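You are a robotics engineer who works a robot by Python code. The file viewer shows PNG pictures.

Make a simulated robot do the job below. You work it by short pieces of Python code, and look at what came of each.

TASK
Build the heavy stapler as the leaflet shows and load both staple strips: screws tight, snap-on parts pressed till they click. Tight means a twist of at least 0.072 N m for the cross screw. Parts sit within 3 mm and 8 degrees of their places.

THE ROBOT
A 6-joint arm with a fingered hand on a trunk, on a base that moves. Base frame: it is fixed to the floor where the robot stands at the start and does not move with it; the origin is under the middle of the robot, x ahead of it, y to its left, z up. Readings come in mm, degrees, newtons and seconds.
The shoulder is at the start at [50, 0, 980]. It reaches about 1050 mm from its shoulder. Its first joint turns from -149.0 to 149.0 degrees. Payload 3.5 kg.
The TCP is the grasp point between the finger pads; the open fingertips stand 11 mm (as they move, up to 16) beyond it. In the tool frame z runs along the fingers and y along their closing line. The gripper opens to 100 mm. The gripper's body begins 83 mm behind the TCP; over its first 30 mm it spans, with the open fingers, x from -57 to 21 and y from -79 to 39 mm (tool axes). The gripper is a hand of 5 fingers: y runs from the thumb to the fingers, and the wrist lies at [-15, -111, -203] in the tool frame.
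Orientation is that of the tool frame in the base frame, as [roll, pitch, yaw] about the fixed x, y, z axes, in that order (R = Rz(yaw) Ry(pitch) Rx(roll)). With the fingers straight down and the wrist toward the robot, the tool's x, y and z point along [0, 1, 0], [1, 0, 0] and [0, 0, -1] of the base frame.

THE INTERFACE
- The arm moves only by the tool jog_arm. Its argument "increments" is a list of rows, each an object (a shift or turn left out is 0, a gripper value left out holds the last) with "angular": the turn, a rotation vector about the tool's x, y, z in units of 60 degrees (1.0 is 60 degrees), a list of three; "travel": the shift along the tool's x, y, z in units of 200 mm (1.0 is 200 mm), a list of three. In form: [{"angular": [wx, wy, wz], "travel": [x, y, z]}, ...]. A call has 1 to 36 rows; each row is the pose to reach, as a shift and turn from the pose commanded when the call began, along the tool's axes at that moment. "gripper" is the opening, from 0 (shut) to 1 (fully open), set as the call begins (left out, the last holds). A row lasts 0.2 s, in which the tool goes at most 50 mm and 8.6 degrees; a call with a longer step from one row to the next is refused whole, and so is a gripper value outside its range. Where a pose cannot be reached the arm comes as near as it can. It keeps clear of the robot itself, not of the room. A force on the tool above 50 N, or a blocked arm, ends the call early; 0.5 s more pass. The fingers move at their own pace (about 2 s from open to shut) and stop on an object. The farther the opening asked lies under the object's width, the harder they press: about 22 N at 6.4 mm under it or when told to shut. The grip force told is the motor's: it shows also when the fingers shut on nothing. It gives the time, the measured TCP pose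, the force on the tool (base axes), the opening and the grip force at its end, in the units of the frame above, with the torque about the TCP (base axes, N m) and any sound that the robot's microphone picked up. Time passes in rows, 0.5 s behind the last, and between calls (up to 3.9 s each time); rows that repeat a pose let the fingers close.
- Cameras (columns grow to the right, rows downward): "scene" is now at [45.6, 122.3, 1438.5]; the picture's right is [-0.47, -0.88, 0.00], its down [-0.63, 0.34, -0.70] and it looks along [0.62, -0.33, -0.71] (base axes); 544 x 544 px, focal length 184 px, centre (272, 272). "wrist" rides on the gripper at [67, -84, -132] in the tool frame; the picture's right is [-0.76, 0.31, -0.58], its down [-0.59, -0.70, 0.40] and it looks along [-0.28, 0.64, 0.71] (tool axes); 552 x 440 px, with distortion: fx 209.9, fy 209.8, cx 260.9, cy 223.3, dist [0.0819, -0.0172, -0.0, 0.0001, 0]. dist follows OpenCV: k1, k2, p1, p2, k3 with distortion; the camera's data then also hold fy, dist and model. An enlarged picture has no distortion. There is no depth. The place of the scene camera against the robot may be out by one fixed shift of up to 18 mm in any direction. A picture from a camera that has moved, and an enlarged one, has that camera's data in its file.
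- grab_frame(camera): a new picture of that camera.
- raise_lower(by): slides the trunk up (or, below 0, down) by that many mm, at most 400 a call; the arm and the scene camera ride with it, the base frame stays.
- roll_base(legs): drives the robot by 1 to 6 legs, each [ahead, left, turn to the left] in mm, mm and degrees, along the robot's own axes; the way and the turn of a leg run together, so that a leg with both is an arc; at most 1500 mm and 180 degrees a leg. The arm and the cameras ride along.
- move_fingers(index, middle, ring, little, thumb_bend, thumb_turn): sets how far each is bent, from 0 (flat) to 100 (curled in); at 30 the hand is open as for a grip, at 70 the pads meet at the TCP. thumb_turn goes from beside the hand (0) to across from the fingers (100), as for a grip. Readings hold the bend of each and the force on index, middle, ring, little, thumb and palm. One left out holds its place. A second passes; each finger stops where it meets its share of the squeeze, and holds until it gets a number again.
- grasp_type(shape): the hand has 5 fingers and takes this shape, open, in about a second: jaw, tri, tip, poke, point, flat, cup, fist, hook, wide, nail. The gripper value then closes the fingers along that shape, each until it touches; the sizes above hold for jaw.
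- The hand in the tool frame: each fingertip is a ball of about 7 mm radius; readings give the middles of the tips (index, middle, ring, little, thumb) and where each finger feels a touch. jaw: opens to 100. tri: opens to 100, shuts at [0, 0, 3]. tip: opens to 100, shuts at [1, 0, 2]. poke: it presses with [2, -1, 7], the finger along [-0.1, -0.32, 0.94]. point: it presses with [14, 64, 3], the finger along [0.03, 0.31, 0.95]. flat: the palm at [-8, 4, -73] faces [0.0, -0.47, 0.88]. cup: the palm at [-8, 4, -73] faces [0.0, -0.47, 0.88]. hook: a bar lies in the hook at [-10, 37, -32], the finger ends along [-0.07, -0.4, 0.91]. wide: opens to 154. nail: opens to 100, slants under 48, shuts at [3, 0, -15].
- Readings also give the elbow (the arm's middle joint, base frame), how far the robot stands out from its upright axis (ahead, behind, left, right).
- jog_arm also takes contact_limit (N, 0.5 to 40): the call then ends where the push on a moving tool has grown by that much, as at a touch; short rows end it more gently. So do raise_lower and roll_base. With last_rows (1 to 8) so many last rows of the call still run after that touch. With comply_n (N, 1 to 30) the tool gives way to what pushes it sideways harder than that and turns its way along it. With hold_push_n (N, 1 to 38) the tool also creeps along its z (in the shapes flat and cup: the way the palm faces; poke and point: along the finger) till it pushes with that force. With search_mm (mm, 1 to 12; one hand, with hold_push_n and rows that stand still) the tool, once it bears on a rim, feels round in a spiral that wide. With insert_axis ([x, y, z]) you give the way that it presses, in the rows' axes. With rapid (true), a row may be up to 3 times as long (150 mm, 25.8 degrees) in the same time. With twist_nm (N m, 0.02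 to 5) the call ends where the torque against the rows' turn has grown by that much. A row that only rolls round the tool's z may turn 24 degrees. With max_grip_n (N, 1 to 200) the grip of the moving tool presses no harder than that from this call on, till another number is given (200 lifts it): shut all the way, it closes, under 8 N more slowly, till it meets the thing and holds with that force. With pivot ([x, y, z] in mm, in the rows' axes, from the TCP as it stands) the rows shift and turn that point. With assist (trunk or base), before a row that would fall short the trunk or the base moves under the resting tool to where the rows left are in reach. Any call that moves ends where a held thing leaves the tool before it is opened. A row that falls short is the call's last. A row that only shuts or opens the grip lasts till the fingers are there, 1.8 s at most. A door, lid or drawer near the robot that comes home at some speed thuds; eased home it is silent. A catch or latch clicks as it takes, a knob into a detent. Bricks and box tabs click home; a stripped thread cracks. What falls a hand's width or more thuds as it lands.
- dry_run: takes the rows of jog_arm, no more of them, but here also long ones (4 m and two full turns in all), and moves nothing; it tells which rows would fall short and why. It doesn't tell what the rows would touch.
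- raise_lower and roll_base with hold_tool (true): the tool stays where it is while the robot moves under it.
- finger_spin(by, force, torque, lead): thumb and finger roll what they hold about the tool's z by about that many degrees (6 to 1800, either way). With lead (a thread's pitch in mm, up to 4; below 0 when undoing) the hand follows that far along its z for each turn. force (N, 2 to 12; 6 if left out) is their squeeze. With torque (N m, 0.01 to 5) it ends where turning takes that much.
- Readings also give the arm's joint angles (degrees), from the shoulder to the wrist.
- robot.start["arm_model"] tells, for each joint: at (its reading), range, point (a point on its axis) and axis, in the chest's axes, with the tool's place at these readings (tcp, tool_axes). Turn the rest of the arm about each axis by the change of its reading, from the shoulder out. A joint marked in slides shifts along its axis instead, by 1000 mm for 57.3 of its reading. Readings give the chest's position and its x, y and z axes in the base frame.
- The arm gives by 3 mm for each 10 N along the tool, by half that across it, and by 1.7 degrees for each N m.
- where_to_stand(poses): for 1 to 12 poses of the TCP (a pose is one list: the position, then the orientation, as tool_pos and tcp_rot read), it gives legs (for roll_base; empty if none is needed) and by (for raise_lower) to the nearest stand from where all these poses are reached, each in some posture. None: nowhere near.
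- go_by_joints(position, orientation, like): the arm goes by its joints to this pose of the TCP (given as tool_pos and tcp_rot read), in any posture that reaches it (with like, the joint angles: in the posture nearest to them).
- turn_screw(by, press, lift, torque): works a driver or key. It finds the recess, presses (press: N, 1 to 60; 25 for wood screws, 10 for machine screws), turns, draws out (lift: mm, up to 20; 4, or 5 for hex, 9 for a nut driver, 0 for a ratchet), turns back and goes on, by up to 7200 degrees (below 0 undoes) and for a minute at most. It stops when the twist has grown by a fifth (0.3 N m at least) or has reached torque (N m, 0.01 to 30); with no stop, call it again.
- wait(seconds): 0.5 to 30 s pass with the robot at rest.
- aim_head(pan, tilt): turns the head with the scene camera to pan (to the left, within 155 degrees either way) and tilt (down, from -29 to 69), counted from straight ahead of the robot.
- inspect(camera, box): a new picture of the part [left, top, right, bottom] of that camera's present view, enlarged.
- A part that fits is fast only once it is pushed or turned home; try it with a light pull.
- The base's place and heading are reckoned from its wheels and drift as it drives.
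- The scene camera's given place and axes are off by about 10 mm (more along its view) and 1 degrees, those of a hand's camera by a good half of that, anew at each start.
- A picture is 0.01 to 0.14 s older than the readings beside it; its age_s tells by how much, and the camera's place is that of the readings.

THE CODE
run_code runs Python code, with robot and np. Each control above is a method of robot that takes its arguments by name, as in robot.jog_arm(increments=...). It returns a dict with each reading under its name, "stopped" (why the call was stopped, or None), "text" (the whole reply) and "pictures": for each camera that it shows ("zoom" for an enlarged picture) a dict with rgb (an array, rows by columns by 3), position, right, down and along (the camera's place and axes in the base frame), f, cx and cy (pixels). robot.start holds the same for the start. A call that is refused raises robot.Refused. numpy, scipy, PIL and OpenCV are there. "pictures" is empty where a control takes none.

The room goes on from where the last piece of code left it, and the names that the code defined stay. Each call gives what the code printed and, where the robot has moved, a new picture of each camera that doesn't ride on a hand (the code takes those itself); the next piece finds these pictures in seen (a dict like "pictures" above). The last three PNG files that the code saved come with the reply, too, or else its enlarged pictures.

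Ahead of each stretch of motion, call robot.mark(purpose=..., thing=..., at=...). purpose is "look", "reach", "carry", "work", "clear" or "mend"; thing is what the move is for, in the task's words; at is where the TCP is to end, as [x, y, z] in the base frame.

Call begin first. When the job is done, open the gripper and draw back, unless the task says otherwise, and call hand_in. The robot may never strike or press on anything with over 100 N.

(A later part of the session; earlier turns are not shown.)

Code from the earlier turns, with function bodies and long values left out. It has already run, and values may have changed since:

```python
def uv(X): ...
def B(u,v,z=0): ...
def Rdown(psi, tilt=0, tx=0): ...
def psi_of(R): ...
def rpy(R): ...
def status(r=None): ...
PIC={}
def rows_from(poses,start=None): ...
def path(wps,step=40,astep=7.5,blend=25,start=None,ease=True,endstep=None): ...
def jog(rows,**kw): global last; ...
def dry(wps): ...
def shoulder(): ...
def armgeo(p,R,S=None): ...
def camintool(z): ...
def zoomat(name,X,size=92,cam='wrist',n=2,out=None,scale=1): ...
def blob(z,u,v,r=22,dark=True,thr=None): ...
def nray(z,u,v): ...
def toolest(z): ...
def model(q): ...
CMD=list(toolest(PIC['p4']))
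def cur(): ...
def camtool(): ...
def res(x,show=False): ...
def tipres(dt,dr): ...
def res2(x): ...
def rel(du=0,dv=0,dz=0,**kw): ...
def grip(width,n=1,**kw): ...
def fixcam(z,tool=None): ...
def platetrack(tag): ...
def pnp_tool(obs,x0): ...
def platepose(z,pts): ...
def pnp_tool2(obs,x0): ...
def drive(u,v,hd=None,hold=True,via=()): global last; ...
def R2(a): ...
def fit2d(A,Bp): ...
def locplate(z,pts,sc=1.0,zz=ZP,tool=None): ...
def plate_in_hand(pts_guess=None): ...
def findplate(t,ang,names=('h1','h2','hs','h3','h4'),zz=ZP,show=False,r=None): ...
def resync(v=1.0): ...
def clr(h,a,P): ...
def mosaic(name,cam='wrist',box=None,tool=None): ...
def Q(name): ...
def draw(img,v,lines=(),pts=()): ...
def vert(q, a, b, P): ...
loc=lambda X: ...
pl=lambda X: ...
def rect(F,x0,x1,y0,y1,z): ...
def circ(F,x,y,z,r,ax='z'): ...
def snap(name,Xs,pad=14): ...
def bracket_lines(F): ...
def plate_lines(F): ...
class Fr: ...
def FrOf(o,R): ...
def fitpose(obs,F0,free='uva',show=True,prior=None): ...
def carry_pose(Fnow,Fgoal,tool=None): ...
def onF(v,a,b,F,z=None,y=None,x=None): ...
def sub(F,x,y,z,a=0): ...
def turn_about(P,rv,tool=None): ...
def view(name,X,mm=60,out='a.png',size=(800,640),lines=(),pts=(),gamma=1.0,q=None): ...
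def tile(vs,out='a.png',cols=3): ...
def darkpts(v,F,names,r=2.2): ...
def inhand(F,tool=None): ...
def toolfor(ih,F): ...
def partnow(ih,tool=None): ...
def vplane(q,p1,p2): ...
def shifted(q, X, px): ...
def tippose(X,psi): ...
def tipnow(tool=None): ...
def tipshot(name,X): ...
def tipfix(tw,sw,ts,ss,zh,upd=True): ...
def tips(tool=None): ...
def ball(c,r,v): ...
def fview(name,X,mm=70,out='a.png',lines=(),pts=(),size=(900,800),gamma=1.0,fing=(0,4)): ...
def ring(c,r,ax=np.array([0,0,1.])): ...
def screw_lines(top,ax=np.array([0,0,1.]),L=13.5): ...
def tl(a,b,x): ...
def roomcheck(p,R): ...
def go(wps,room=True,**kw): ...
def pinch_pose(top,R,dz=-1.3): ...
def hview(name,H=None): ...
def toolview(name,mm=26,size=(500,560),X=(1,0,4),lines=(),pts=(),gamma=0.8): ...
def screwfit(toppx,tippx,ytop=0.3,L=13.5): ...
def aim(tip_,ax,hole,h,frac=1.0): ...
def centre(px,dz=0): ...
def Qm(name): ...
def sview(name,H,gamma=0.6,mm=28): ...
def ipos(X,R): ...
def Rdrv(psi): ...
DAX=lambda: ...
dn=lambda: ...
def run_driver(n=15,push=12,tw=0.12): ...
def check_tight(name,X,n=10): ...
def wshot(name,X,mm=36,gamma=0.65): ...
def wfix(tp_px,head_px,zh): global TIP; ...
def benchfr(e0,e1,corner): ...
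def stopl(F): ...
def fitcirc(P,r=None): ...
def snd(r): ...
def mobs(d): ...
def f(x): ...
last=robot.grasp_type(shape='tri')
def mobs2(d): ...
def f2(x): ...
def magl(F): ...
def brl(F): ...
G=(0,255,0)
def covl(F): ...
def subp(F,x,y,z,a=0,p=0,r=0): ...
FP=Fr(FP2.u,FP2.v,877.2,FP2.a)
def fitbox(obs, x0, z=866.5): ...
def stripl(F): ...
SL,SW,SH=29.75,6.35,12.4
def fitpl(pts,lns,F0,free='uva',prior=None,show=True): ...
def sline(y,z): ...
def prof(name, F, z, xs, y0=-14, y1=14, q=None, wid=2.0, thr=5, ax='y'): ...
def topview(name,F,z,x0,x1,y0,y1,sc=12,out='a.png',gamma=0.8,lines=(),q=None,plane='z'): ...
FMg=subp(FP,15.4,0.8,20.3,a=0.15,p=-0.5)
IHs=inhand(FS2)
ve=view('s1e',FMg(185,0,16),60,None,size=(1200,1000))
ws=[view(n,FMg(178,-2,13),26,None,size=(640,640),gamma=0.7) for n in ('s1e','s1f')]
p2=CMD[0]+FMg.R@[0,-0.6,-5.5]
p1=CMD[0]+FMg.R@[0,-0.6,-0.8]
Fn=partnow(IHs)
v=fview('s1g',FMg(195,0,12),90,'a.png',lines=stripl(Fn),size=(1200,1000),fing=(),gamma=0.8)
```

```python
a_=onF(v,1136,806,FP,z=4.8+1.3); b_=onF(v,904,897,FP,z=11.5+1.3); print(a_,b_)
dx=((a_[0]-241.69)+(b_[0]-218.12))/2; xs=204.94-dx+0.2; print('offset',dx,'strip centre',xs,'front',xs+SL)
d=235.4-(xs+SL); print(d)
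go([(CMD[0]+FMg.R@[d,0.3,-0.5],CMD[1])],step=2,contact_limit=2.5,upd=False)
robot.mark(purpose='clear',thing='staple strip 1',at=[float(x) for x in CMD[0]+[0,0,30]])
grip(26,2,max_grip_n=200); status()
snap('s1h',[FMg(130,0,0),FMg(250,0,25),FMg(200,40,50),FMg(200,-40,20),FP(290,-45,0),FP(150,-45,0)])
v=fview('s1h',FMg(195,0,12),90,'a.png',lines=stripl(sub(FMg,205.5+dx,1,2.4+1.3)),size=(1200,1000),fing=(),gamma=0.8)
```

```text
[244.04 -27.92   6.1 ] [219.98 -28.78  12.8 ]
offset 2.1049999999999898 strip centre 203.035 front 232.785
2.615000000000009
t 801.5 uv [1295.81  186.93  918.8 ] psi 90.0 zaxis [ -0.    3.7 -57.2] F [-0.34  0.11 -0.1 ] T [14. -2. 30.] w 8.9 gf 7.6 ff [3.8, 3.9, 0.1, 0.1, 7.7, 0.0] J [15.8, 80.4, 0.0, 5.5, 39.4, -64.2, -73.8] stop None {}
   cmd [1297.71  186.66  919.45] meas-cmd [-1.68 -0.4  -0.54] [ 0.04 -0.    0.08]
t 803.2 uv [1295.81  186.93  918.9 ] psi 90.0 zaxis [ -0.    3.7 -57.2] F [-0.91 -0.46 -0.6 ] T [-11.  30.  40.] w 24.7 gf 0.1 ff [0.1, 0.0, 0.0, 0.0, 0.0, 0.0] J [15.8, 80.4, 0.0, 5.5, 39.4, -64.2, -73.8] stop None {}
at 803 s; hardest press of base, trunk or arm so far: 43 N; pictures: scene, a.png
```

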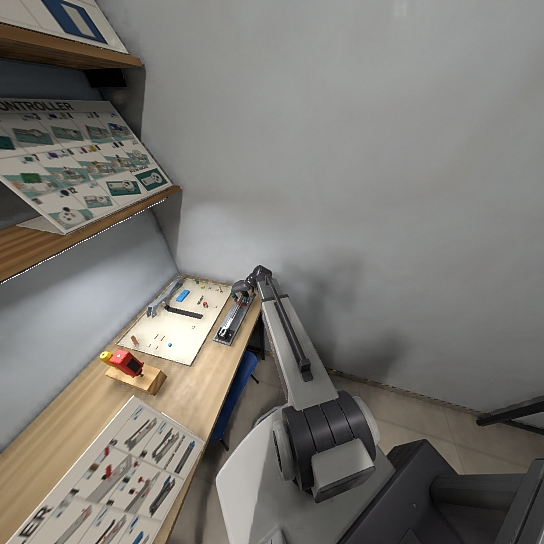

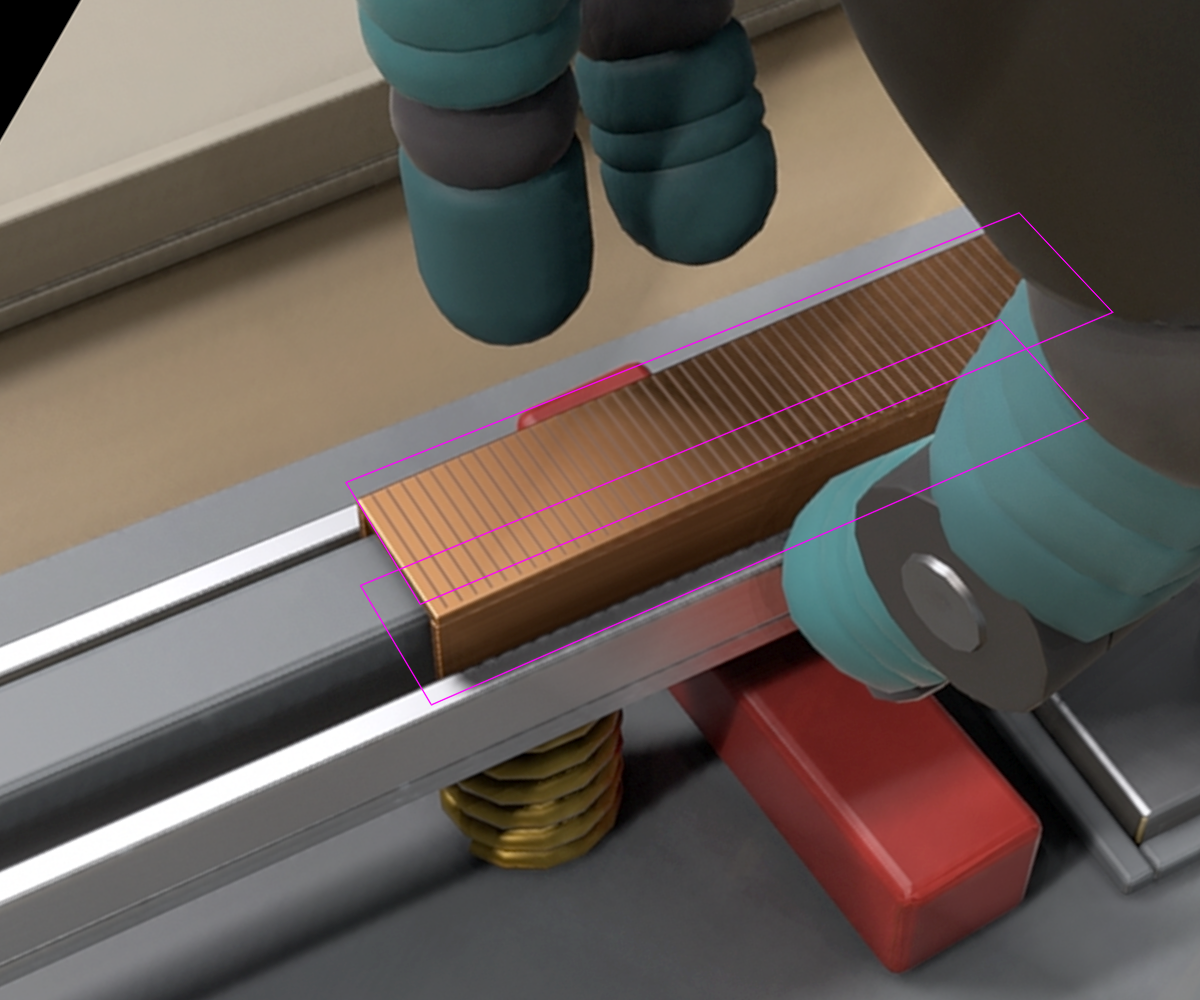

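```python
FS=Fr(984,580,866.5,61.6); Rs=Rdown(151.6,tilt=-6)
robot.mark(purpose='reach',thing='staple strip 2',at=[float(x) for x in FS(0,0,12)])
go([(CMD[0]+[0,0,32],CMD[1]),(B(1220,290,962),Rdown(100)),(FS(-25,-20,70),Rs),(FS(0,0,36),Rs)],step=44,blend=24)
snap('s2a',[FS(-35,10,0),FS(35,10,0),FS(-35,-10,0),FS(35,-10,0),FS(0,30,40),FS(0,-40,30)])
v=fview('s2a',FS(0,0,10),100,'a.png',lines=stripl(FS),size=(1100,1000),fing=(0,1,4))
zs=zoomat('mgok',FP(190,0,20),size=90,cam='scene',out='b.png',scale=2)
```

```text
t 806.7 uv [981.72 579.88 901.  ] psi 151.8 zaxis [  2.7   5.1 -57. ] F [-0.57 -0.57 -0.6 ] T [  8.   6. -40.] w 24.7 gf 0.1 ff [0.0, 0.0, 0.0, 0.0, 0.1, 0.1] J [-25.5, 82.3, 0.0, 17.5, 37.5, -74.2, -91.5] stop None {}
   cmd [982.67 580.33 901.55] meas-cmd [-1.75  0.43 -1.25] [-0.18  0.14  0.16]
at 807 s; hardest press of base, trunk or arm so far: 43 N; pictures: scene, a.png, b.png
```

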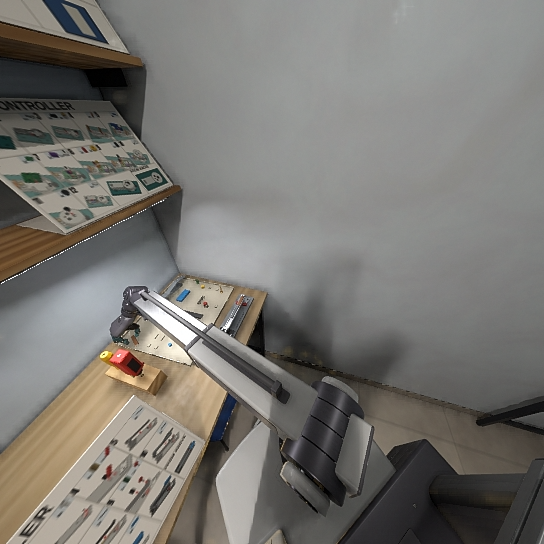

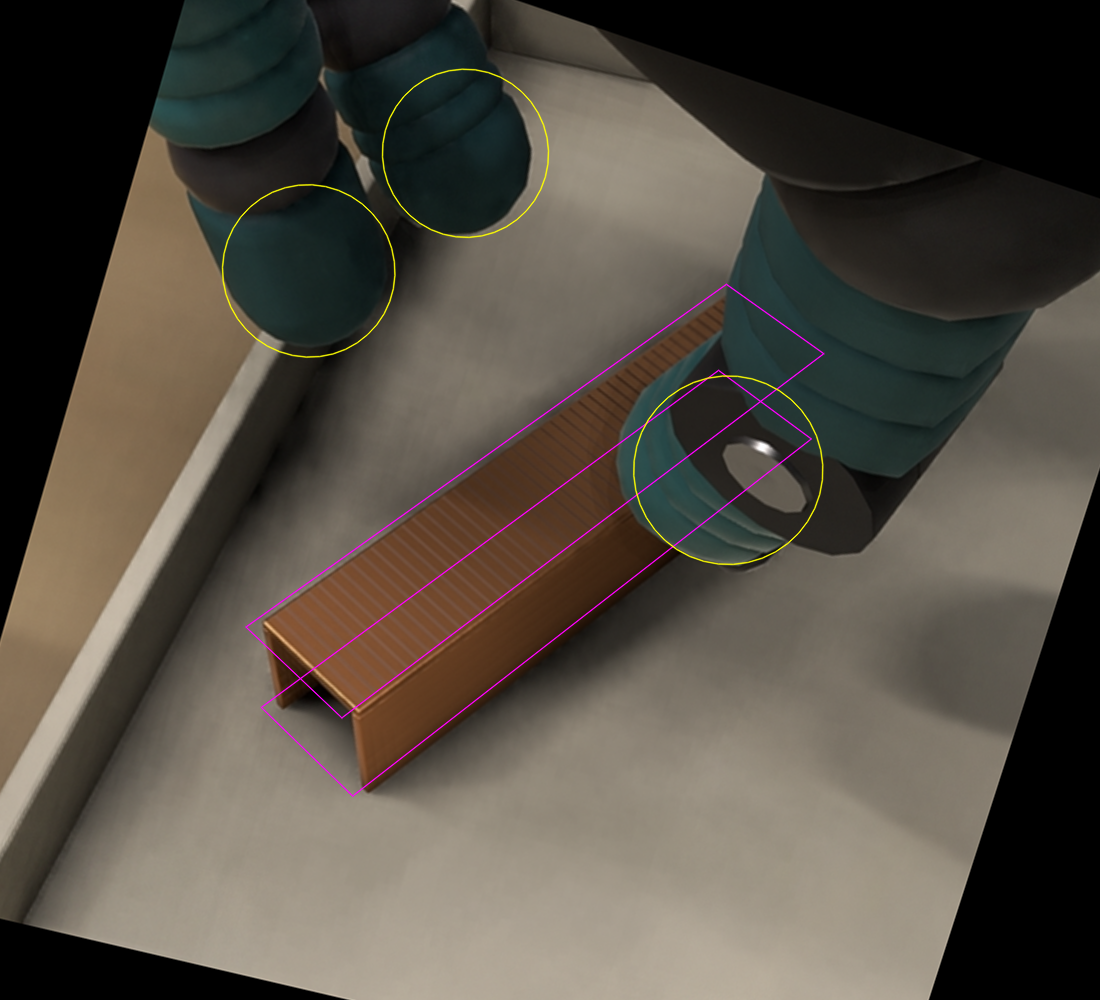

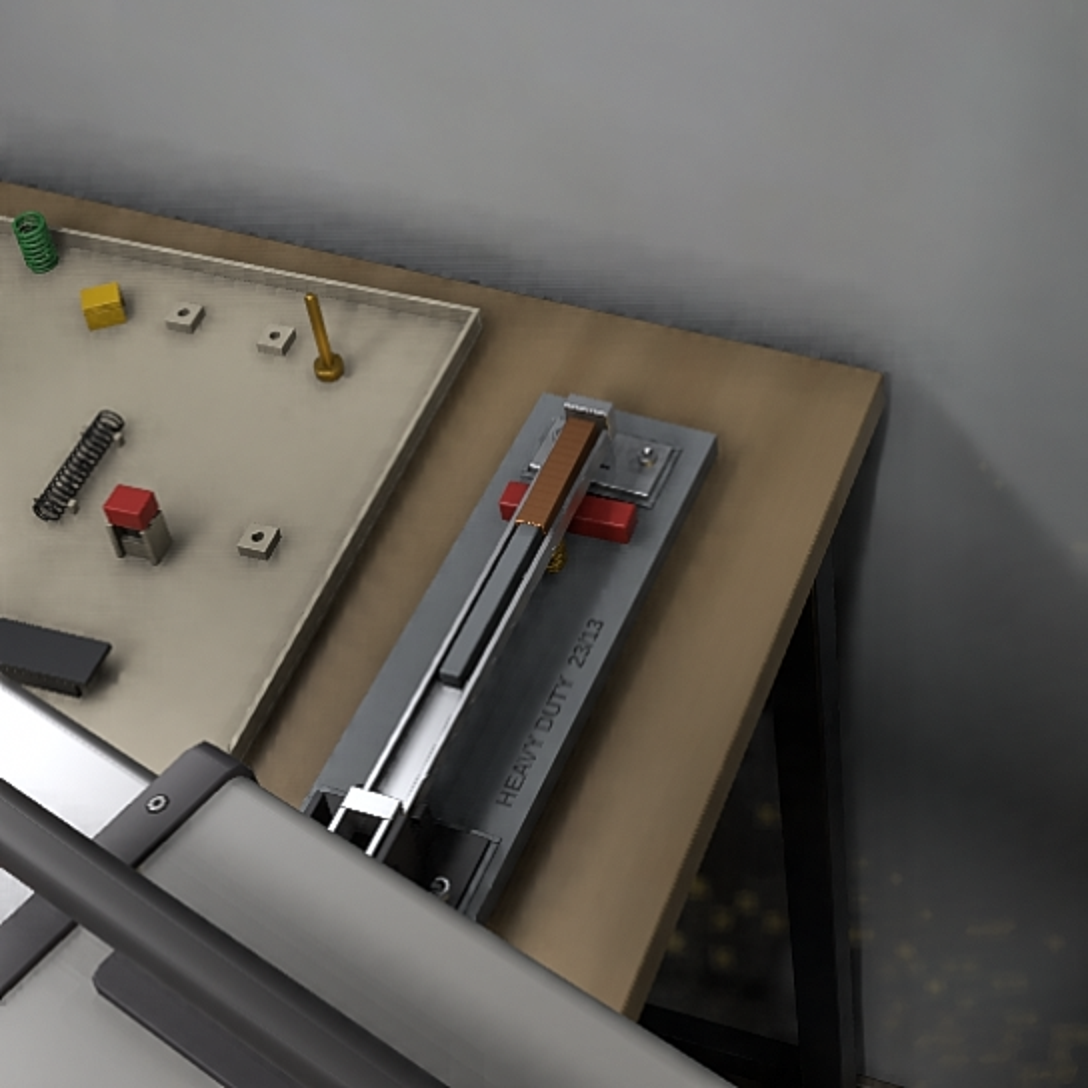

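```python
FS=fitpl([(v,(-SL,SW,SH),(263,624)),(v,(-SL,-SW,SH),(357,715)),(v,(-SL,-SW,0),(367,793)),(v,(-SL,SW,0),(280,708))],[(v,*sline(SW,SH),(722,300)),(v,*sline(-SW,0),(675,560))],FS,'uvaz',prior={'z':0.6})
Rs=Rdown(FS.a+90,tilt=-6); ps=FS(0,0,9.3)-Rs@np.array([0,-0.3,3.3]); 
go([(ps+[0,0,8],Rs),(ps,Rs)],step=8,blend=3,contact_limit=3); print(last['fingertips'],last.get('touch'))
snap('s2b',[FS(-35,10,0),FS(35,10,0),FS(-35,-10,0),FS(35,-10,0),FS(0,30,20),FS(0,-40,10)])
v=fview('s2b',FS(0,0,8),85,'b.png',lines=stripl(FS),size=(1100,1000),fing=(0,1,4))
if not last['stopped']:
    grip(0,4,max_grip_n=8); status(); print(last['fingertips'],last.get('touch'))
    snap('s2c',[FS(-35,10,0),FS(35,10,0),FS(-35,-10,0),FS(35,-10,0),FS(0,30,20),FS(0,-40,10)])
    v=fview('s2c',FS(0,0,8),85,'a.png',lines=stripl(FS),size=(1100,1000),fing=(0,1,4))
```

```text
Fr(985.47,580.53,866.47,61.11,p=0.00,r=0.00) res [0.06 0.15 0.17 0.35] [ 0.1  -0.11]
t 808.1 uv [984.06 580.3  878.6 ] psi 151.2 zaxis [  2.7   5.1 -57. ] F [-0.15  0.52 -0.2 ] T [-14.   2.   0.] w 24.7 gf 0.0 ff [0.1, 0.1, 0.0, 0.0, 0.0, 0.0] J [-25.4, 80.6, 0.0, 17.7, 37.8, -72.7, -92.3] stop None {}
   cmd [984.83 580.51 878.99] meas-cmd [-0.48  0.32 -0.14] [-0.17  0.16  0.13]
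[[8.8, 19.7, 4.2], [-9.5, 19.5, 3.7], [-23.9, -16.6, -41.2], [-34.5, -16.0, -49.2], [0.1, -21.7, 3.0]] None
t 810.0 uv [984.21 580.92 878.1 ] psi 151.2 zaxis [  2.7   5.1 -57. ] F [0.65 0.63 0.5 ] T [22.  4. 10.] w 8.5 gf 7.7 ff [3.9, 4.0, 0.1, 0.0, 7.8, 0.0] J [-25.4, 80.6, 0.0, 17.7, 37.8, -72.6, -92.3] stop None {}
[[8.0, 9.8, 2.8], [-9.6, 10.2, 4.2], [-22.8, -19.1, -48.4], [-30.7, -18.5, -58.6], [0.0, -14.1, 3.4]] [[7.8, 4.9, 2.3], [-7.5, 4.5, 4.8], None, None, [-0.9, -8.1, 3.0]]
at 810 s; hardest press of base, trunk or arm so far: 43 N; pictures: scene, b.png, a.png
```

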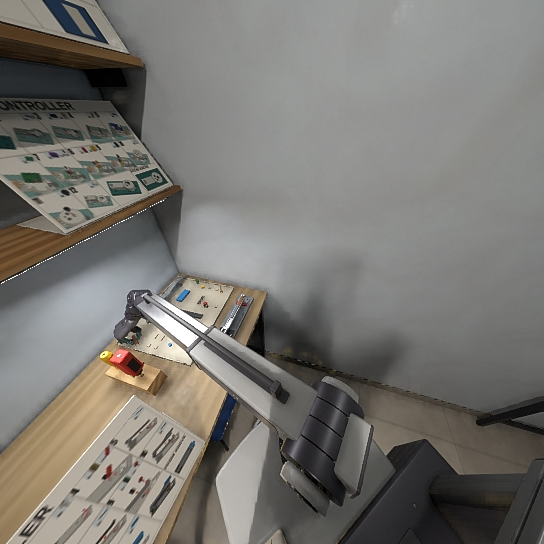

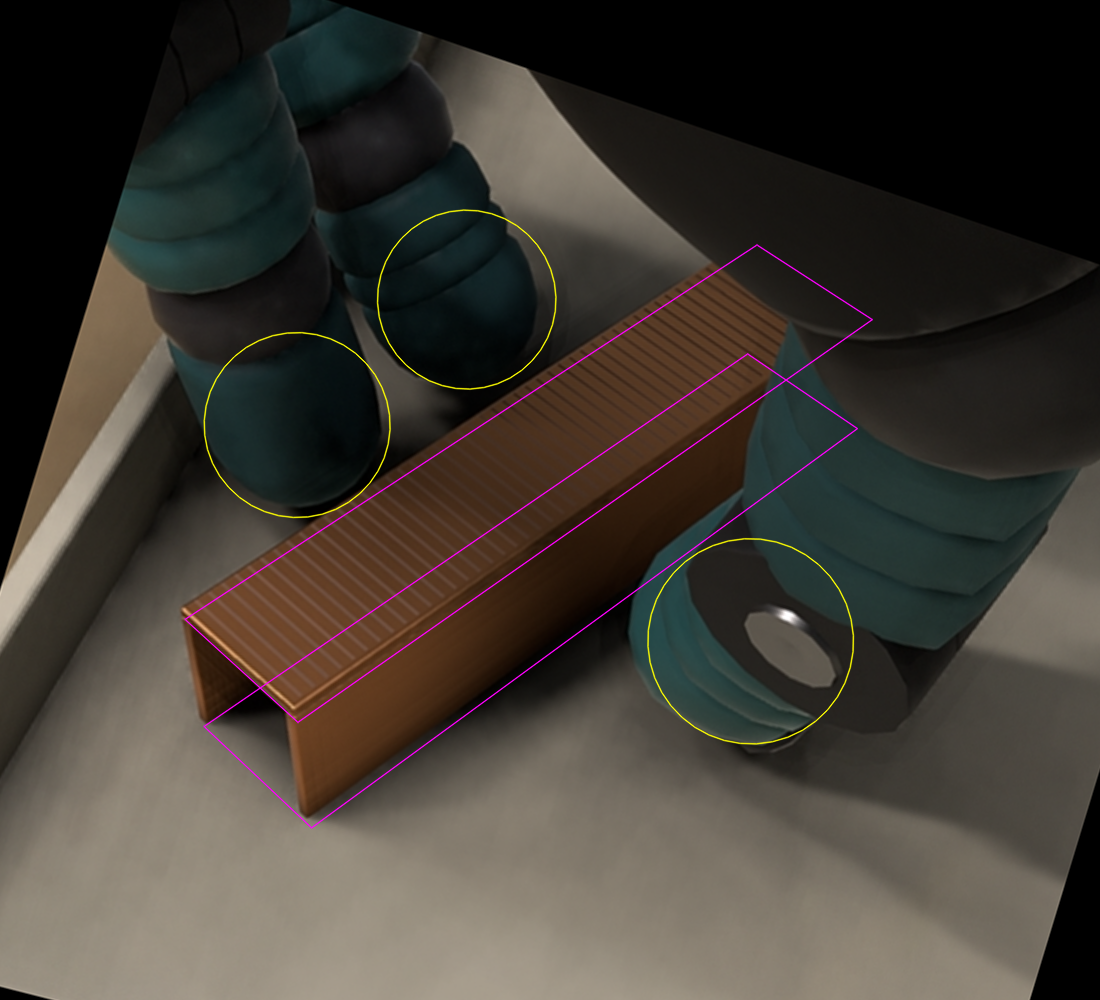

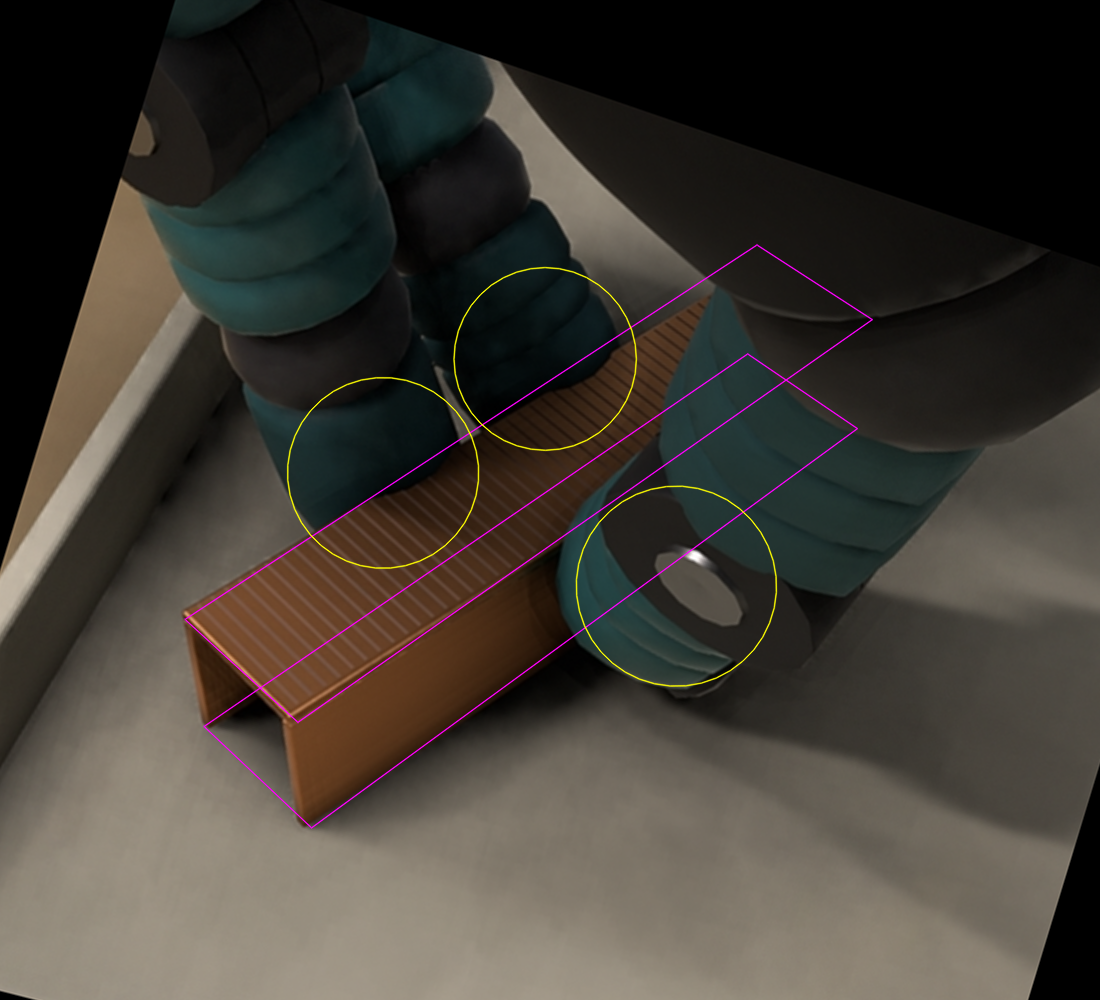

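```python
FS2=fitpl([(v,(-SL,SW,SH),(183,612)),(v,(-SL,-SW,SH),(289,720)),(v,(-SL,-SW,0),(302,826)),(v,(-SL,SW,0),(203,724))],[(v,*sline(SW,SH),(712,293)),(v,*sline(-SW,SH),(560,540)),(v,*sline(-SW,0),(575,640))],FS,'uvazpr',prior={'z':0.5,'p':1,'r':2})
IHs=inhand(FS2); print(IHs[0].round(2))
Fg=sub(FMg,141,0,17.5); pg,Rg=toolfor(IHs,Fg); print(uv(pg),psi_of(Rg),armgeo(pg,Rg))
robot.mark(purpose='carry',thing='staple strip 2',at=[float(x) for x in pg-[0,0,10]])
p0=CMD[0].copy()
go([(p0+B(0,0,25),CMD[1]),(p0+B(25,-45,70),Rdown(147,tilt=-6)),(pg+B(-20,50,35),Rg),(pg,Rg)],step=42,blend=20)
Fn=partnow(IHs); snap('s2d',[FMg(60,0,0),FMg(200,0,25),FMg(140,40,50),FMg(140,-40,20),FP(260,-45,0),FP(90,-45,0)])
v=fview('s2d',FMg(135,0,16),100,'a.png',lines=stripl(Fn)+[(L,G) for L in magl(FMg)],size=(1200,1000),fing=(),gamma=0.8)
print('wall plane'); prof('s2d',FMg,9.5,[60,80,105],-16,14); print(FMg.inv(Fn(0,0,0))); prof('s2d',FP,0,[90,120,180],-48,-38); prof('s2d',FP,0,[90,120],38,48)
```

```text
Fr(985.95,580.17,866.34,58.96,p=0.14,r=-0.81) res [0.16 0.13 0.13 0.15] [-0.08  0.13  0.11]
[ 1.06 -1.15 12.61]
[1230.66  189.38  928.89] 89.54365651249485 {'W': array([1221.43,   75.58, 1130.69]), 'L': 504, 'elev': -9, 'bend': 57}
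t 813.4 uv [1229.14  188.31  927.6 ] psi 89.4 zaxis [  6.8   0.9 -56.9] F [ 0.64 -0.01 -0.2 ] T [ 14.  -2. -10.] w 7.7 gf 8.2 ff [4.0, 4.3, 0.0, 0.0, 8.3, 0.0] J [9.6, 80.8, 0.0, 1.3, 32.3, -56.3, -69.0] stop None {}
   cmd [1230.29  188.68  928.5 ] meas-cmd [-0.86 -1.64 -0.94] [ 0.14 -0.24 -0.18]
wall plane
x 60 -15.65(-10) -14.30(+14) -14.05(-13) -10.40(+16) -10.05(+43) -8.00(-45) -7.75(+45) -0.05(-19) 3.05(-3) 7.65(+19) 8.00(+33) 10.10(-47) 11.05(-4) 11.65(-4) 12.25(-4) 12.85(-4) 13.45(-4)
x 80 -15.55(-12) -14.25(+9) -14.00(-6) -10.35(+13) -10.00(+46) -7.95(-43) -7.65(+44) 0.00(-19) 8.05(+38) 10.15(-47)
x 105 -15.45(-12) -14.10(+6) -13.90(-4) -9.90(+37) -7.80(-49) -2.85(+3) -2.30(+5) -1.30(+4) 6.65(-22) 8.05(+37) 10.20(-41)
[140.69  -0.69  17.11]
x 90 -46.90(-2) -46.45(+5) -42.70(+24)
x 120 -46.85(-2) -46.45(+5) -42.70(+21)
x 180 -46.45(+2) -42.75(+7)
x 90 43.95(-5)
x 120 43.95(-5)
at 813 s; hardest press of base, trunk or arm so far: 43 N; pictures: scene, a.png
```

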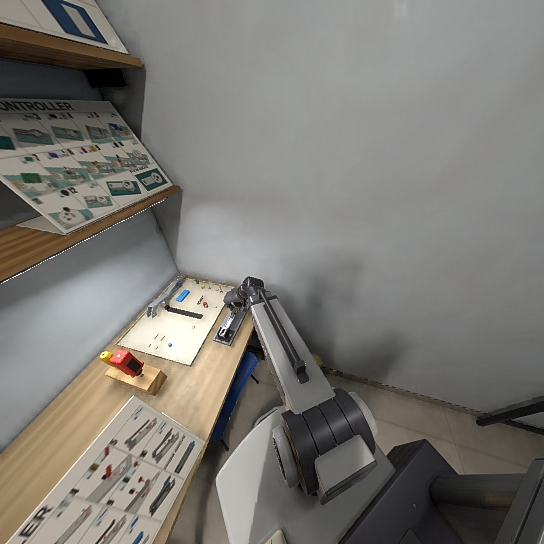

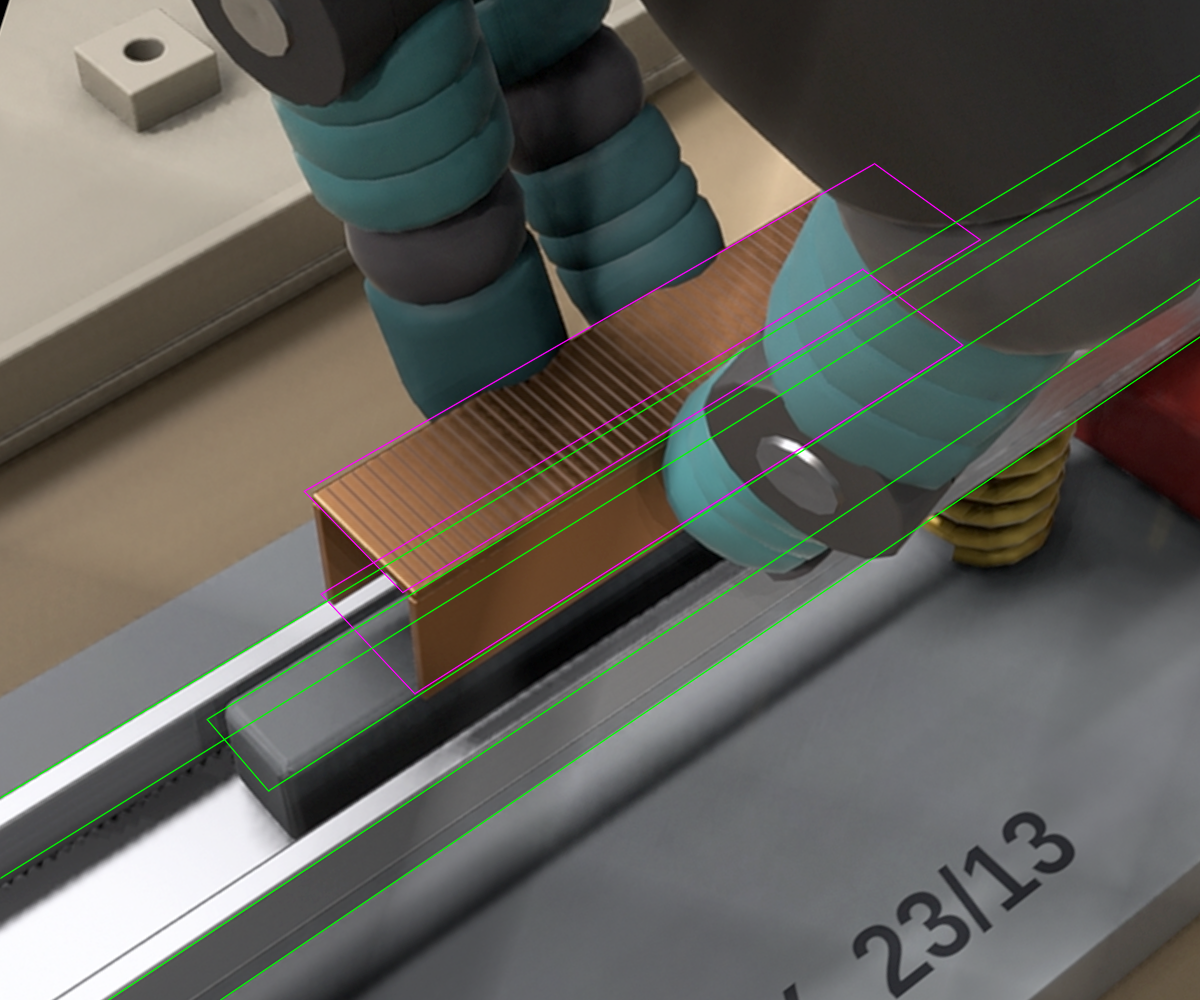

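```python
FS2=fitpl([(v,(-SL,SW,SH),(312,495)),(v,(-SL,-SW,SH),(413,598)),(v,(-SL,-SW,0),(425,698)),(v,(-SL,SW,0),(329,601))],[(v,*sline(SW,SH),(818,194)),(v,*sline(-SW,SH),(665,445)),(v,*sline(-SW,0),(682,535))],Fn,'uvazpr',prior={'z':0.4,'p':0.7,'r':1.5})
print([FMg.inv(FS2(x,0,0)).round(2) for x in (-SL,0,SL)], onF(v,287,773,FMg,z=12.4),onF(v,226,709,FMg,z=12.4))
IHs=inhand(FS2)
g1=carry_pose(FS2,sub(FMg,143.0,0.1,14.2,0.1)); g2=carry_pose(FS2,sub(FMg,143.0,0.1,7.6,0.1))
go([g1],step=3,upd=False)
Fn=partnow(IHs); snap('s2e',[FMg(60,0,0),FMg(200,0,25),FMg(140,40,50),FMg(140,-40,20),FP(260,-45,0),FP(90,-45,0)])
v=fview('s2e',FMg(120,0,14),55,'a.png',lines=stripl(Fn),size=(1100,900),fing=(),gamma=0.8)
print('wall plane'); prof('s2e',FMg,9.5,[80,105],-16,14); print(FMg.inv(Fn(0,0,0))); prof('s2e',FP,0,[90,120],-48,-38); prof('s2e',FP,0,[90,120],38,48)
```

```text
Fr(1230.76,187.00,916.17,-1.97,p=-0.65,r=0.38) res [0.19 0.1  0.12 0.09] [ 0.29 -0.29 -0.28]
[array([111.04,  -1.78,  17.37]), array([140.79,  -1.41,  17.45]), array([170.54,  -1.04,  17.53])] [100.62  -3.87  12.4 ] [100.29   4.26  12.4 ]
t 814.1 uv [1231.46  190.37  926.2 ] psi 88.9 zaxis [  6.4   0.6 -56.9] F [-0.67  0.87  0.3 ] T [ 11. -30. -10.] w 7.4 gf 8.4 ff [4.0, 4.3, 0.0, 0.1, 8.3, 0.0] J [9.5, 80.6, 0.0, 1.5, 32.0, -56.3, -68.2] stop None {}
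   cmd [1232.65  190.17  925.26] meas-cmd [-0.89 -0.16  0.32] [0.16 0.12 0.03]
wall plane
x 80 -15.80(-13) -14.50(+10) -10.75(+13) -10.40(+46) -8.35(-45) -8.10(+44) -0.30(-20) 7.55(+40) 9.65(-48)
x 105 -15.70(-12) -14.35(+6) -14.15(-4) -10.25(+40) -8.15(-53) -3.25(+4) -2.75(+6) -1.70(+4) 6.20(-25) 7.65(+42) 9.75(-44) 10.10(+8)
[143.    0.1  14.2]
x 90 -46.90(-2) -46.50(+4) -42.95(+24)
x 120 -46.50(+4) -42.95(+21)
x 90 43.40(-5) 47.65(-3)
x 120 43.50(-4)
at 814 s; hardest press of base, trunk or arm so far: 43 N; pictures: scene, a.png
```

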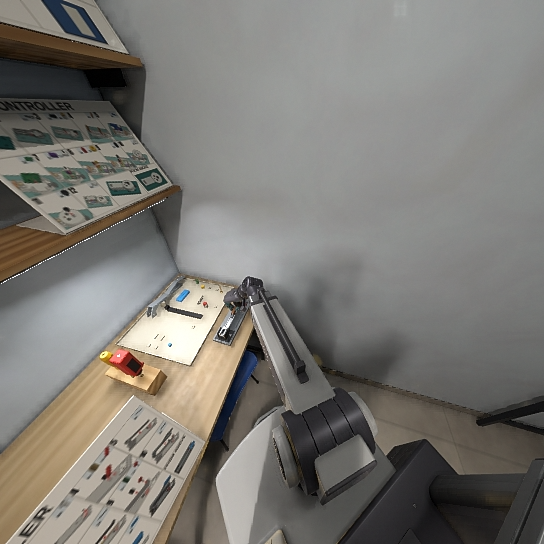

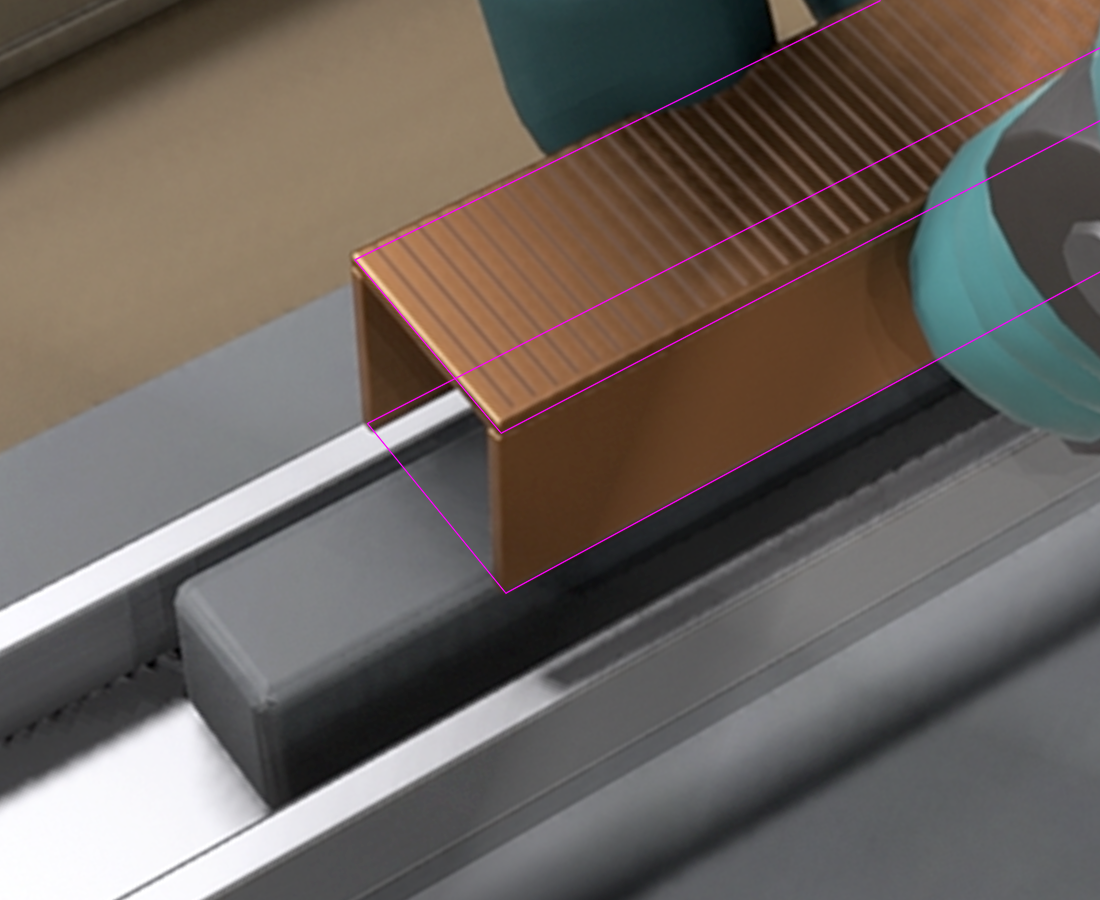

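```python
print(onF(v,270,706,FMg,z=12.3),onF(v,177,590,FMg,z=12.3))
go([(CMD[0]+FMg.R@[0,-0.45,-0.8],CMD[1]),(CMD[0]+FMg.R@[0,-0.45,-7.2],CMD[1])],step=2,blend=0,contact_limit=3.0,upd=False); print(last['fingertips'],last.get('touch'))
Fn=partnow(IHs); snap('s2f',[FMg(60,0,0),FMg(200,0,25),FMg(140,40,50),FMg(140,-40,20),FP(260,-45,0),FP(90,-45,0)])
v=fview('s2f',FMg(135,0,10),90,'a.png',lines=stripl(Fn),size=(1200,1000),fing=(),gamma=0.8)
print('wall plane'); prof('s2f',FMg,9.5,[80,105],-16,14); print(FMg.inv(Fn(0,0,0))); prof('s2f',FP,0,[120],-48,-38); prof('s2f',FP,0,[90],38,48)
zs=zoomat('s2s',FMg(180,0,10),size=90,cam='scene',out='b.png',scale=2)
```

```text
[100.97  -4.42  12.3 ] [100.68   4.04  12.3 ]
t 815.6 uv [1231.67  189.14  917.6 ] psi 88.9 zaxis [  6.4   0.6 -56.9] F [-0.68 -0.27  0.1 ] T [-22.  -4.  30.] w 7.4 gf 8.0 ff [4.0, 4.3, 0.1, 0.0, 8.4, 0.0] J [9.6, 79.8, 0.0, 1.5, 32.3, -55.6, -68.8] stop None {}
   cmd [1232.7   189.72  918.06] meas-cmd [-0.79 -1.33  0.28] [0.17 0.18 0.02]
[[9.3, 9.3, 2.9], [-8.1, 9.4, 4.0], [-22.9, -19.9, -54.5], [-32.5, -17.0, -62.7], [-0.5, -13.1, 2.4]] [[9.6, 5.4, 1.4], [-8.4, 4.9, 4.2], None, None, [0.0, -8.2, 3.2]]
wall plane
x 80 -15.60(-12) -14.20(+5) -9.90(+47) -7.85(-43) -7.55(+44) -0.10(-21) 8.00(+38) 10.15(-47)
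x 105 -15.55(-11) -14.35(-4) -14.10(+4) -9.80(+39) -7.70(-53) -2.75(+4) -2.20(+6) -1.25(+3) 6.75(-26) 8.05(+43) 10.20(-42)
[143.    -0.35   7.  ]
x 120 -46.55(-2) -46.10(+5) -42.30(+20)
x 90 43.90(-5)
at 816 s; hardest press of base, trunk or arm so far: 43 N; pictures: scene, a.png, b.png
```

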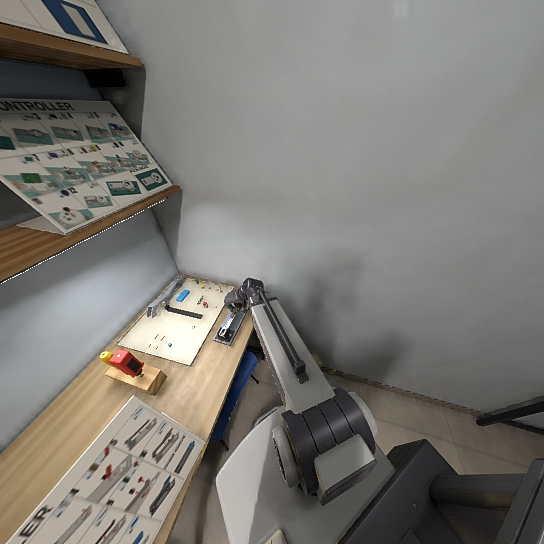

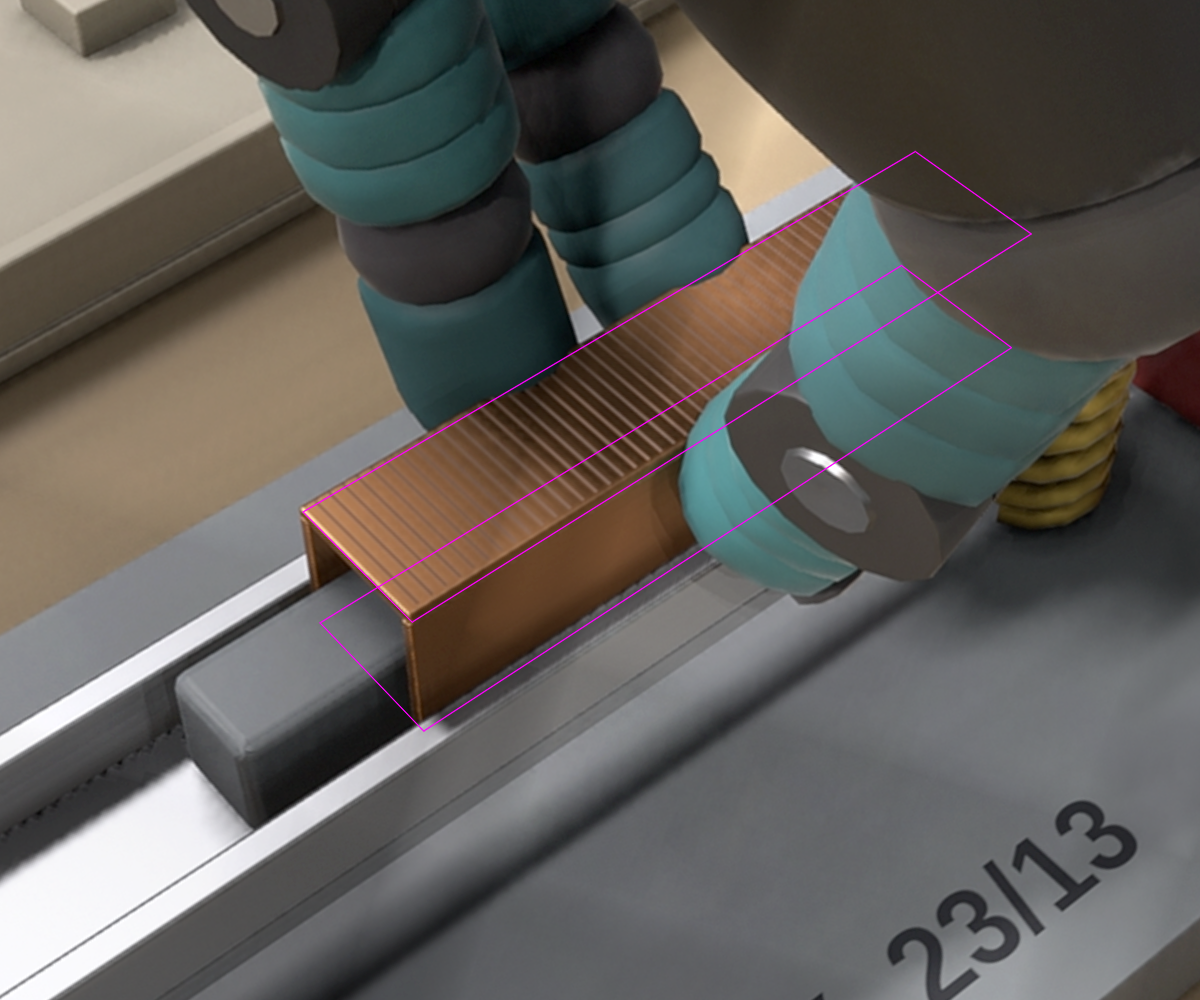

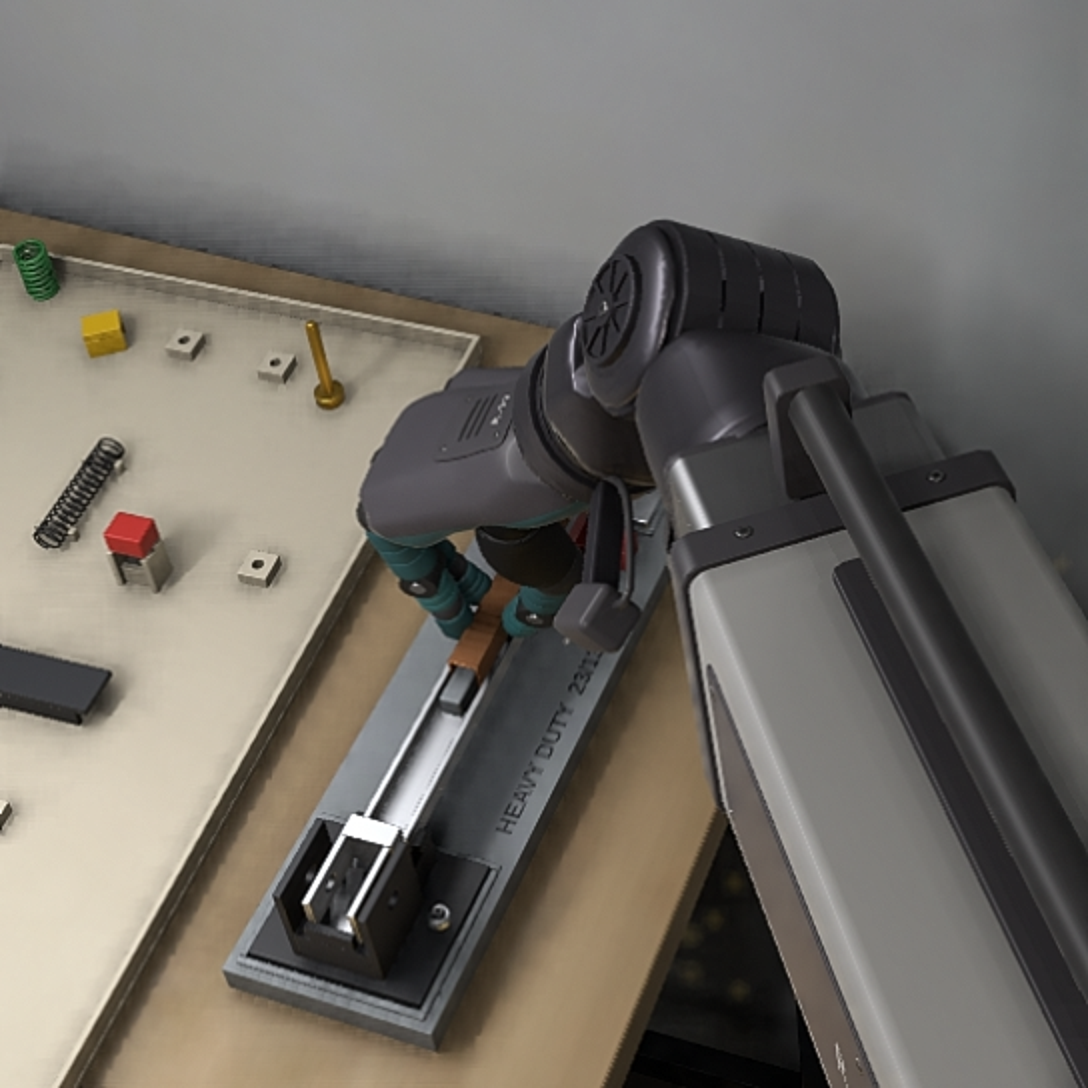

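```python
print(onF(v,246,757,FMg,z=12.0),onF(v,176,682,FMg,z=12.0))
go([(CMD[0]+FMg.R@[4.7,0.4,0],CMD[1])],step=2,contact_limit=2.5,upd=False)
robot.mark(purpose='clear',thing='staple strip 2',at=[float(x) for x in CMD[0]+[0,0,30]])
grip(26,2,max_grip_n=200); status()
snap('s2g',[FMg(20,0,20),FMg(200,0,25),FMg(140,40,50),FMg(140,-40,20),FP(260,-45,0),FP(40,-45,0)])
v=fview('s2g',FMg(140,0,10),100,'a.png',size=(1200,1000),fing=(),gamma=0.8)
topview('s2g',FMg,14.8,85,185,-20,20,sc=12,out='b.png')
p1=view('M2',B(1365.6,459.7,874),45,'c.png',size=(900,800))
```

```text
[100.84  -3.88  12.  ] [100.64   4.5   12.  ]
t 816.8 uv [1235.88  189.75  917.7 ] psi 88.9 zaxis [  6.4   0.6 -56.9] F [0.11 0.84 0.6 ] T [-6.  8.  0.] w 7.4 gf 7.5 ff [4.1, 4.3, 0.0, 0.0, 8.6, 0.0] J [9.9, 79.8, 0.0, 1.8, 32.4, -55.8, -69.1] stop None {}
   cmd [1237.41  189.9   918.1 ] meas-cmd [-1.26 -0.81 -0.28] [0.16 0.12 0.06]
t 818.5 uv [1235.94  189.67  917.7 ] psi 88.9 zaxis [  6.4   0.6 -56.9] F [-0.19 -0.4  -0.1 ] T [-28.   4.   0.] w 23.4 gf 0.1 ff [0.0, 0.0, 0.1, 0.1, 0.0, 0.0] J [9.9, 79.8, 0.0, 1.8, 32.4, -55.8, -69.1] stop None {}
at 819 s; hardest press of base, trunk or arm so far: 43 N; pictures: scene, a.png, b.png, c.png
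```

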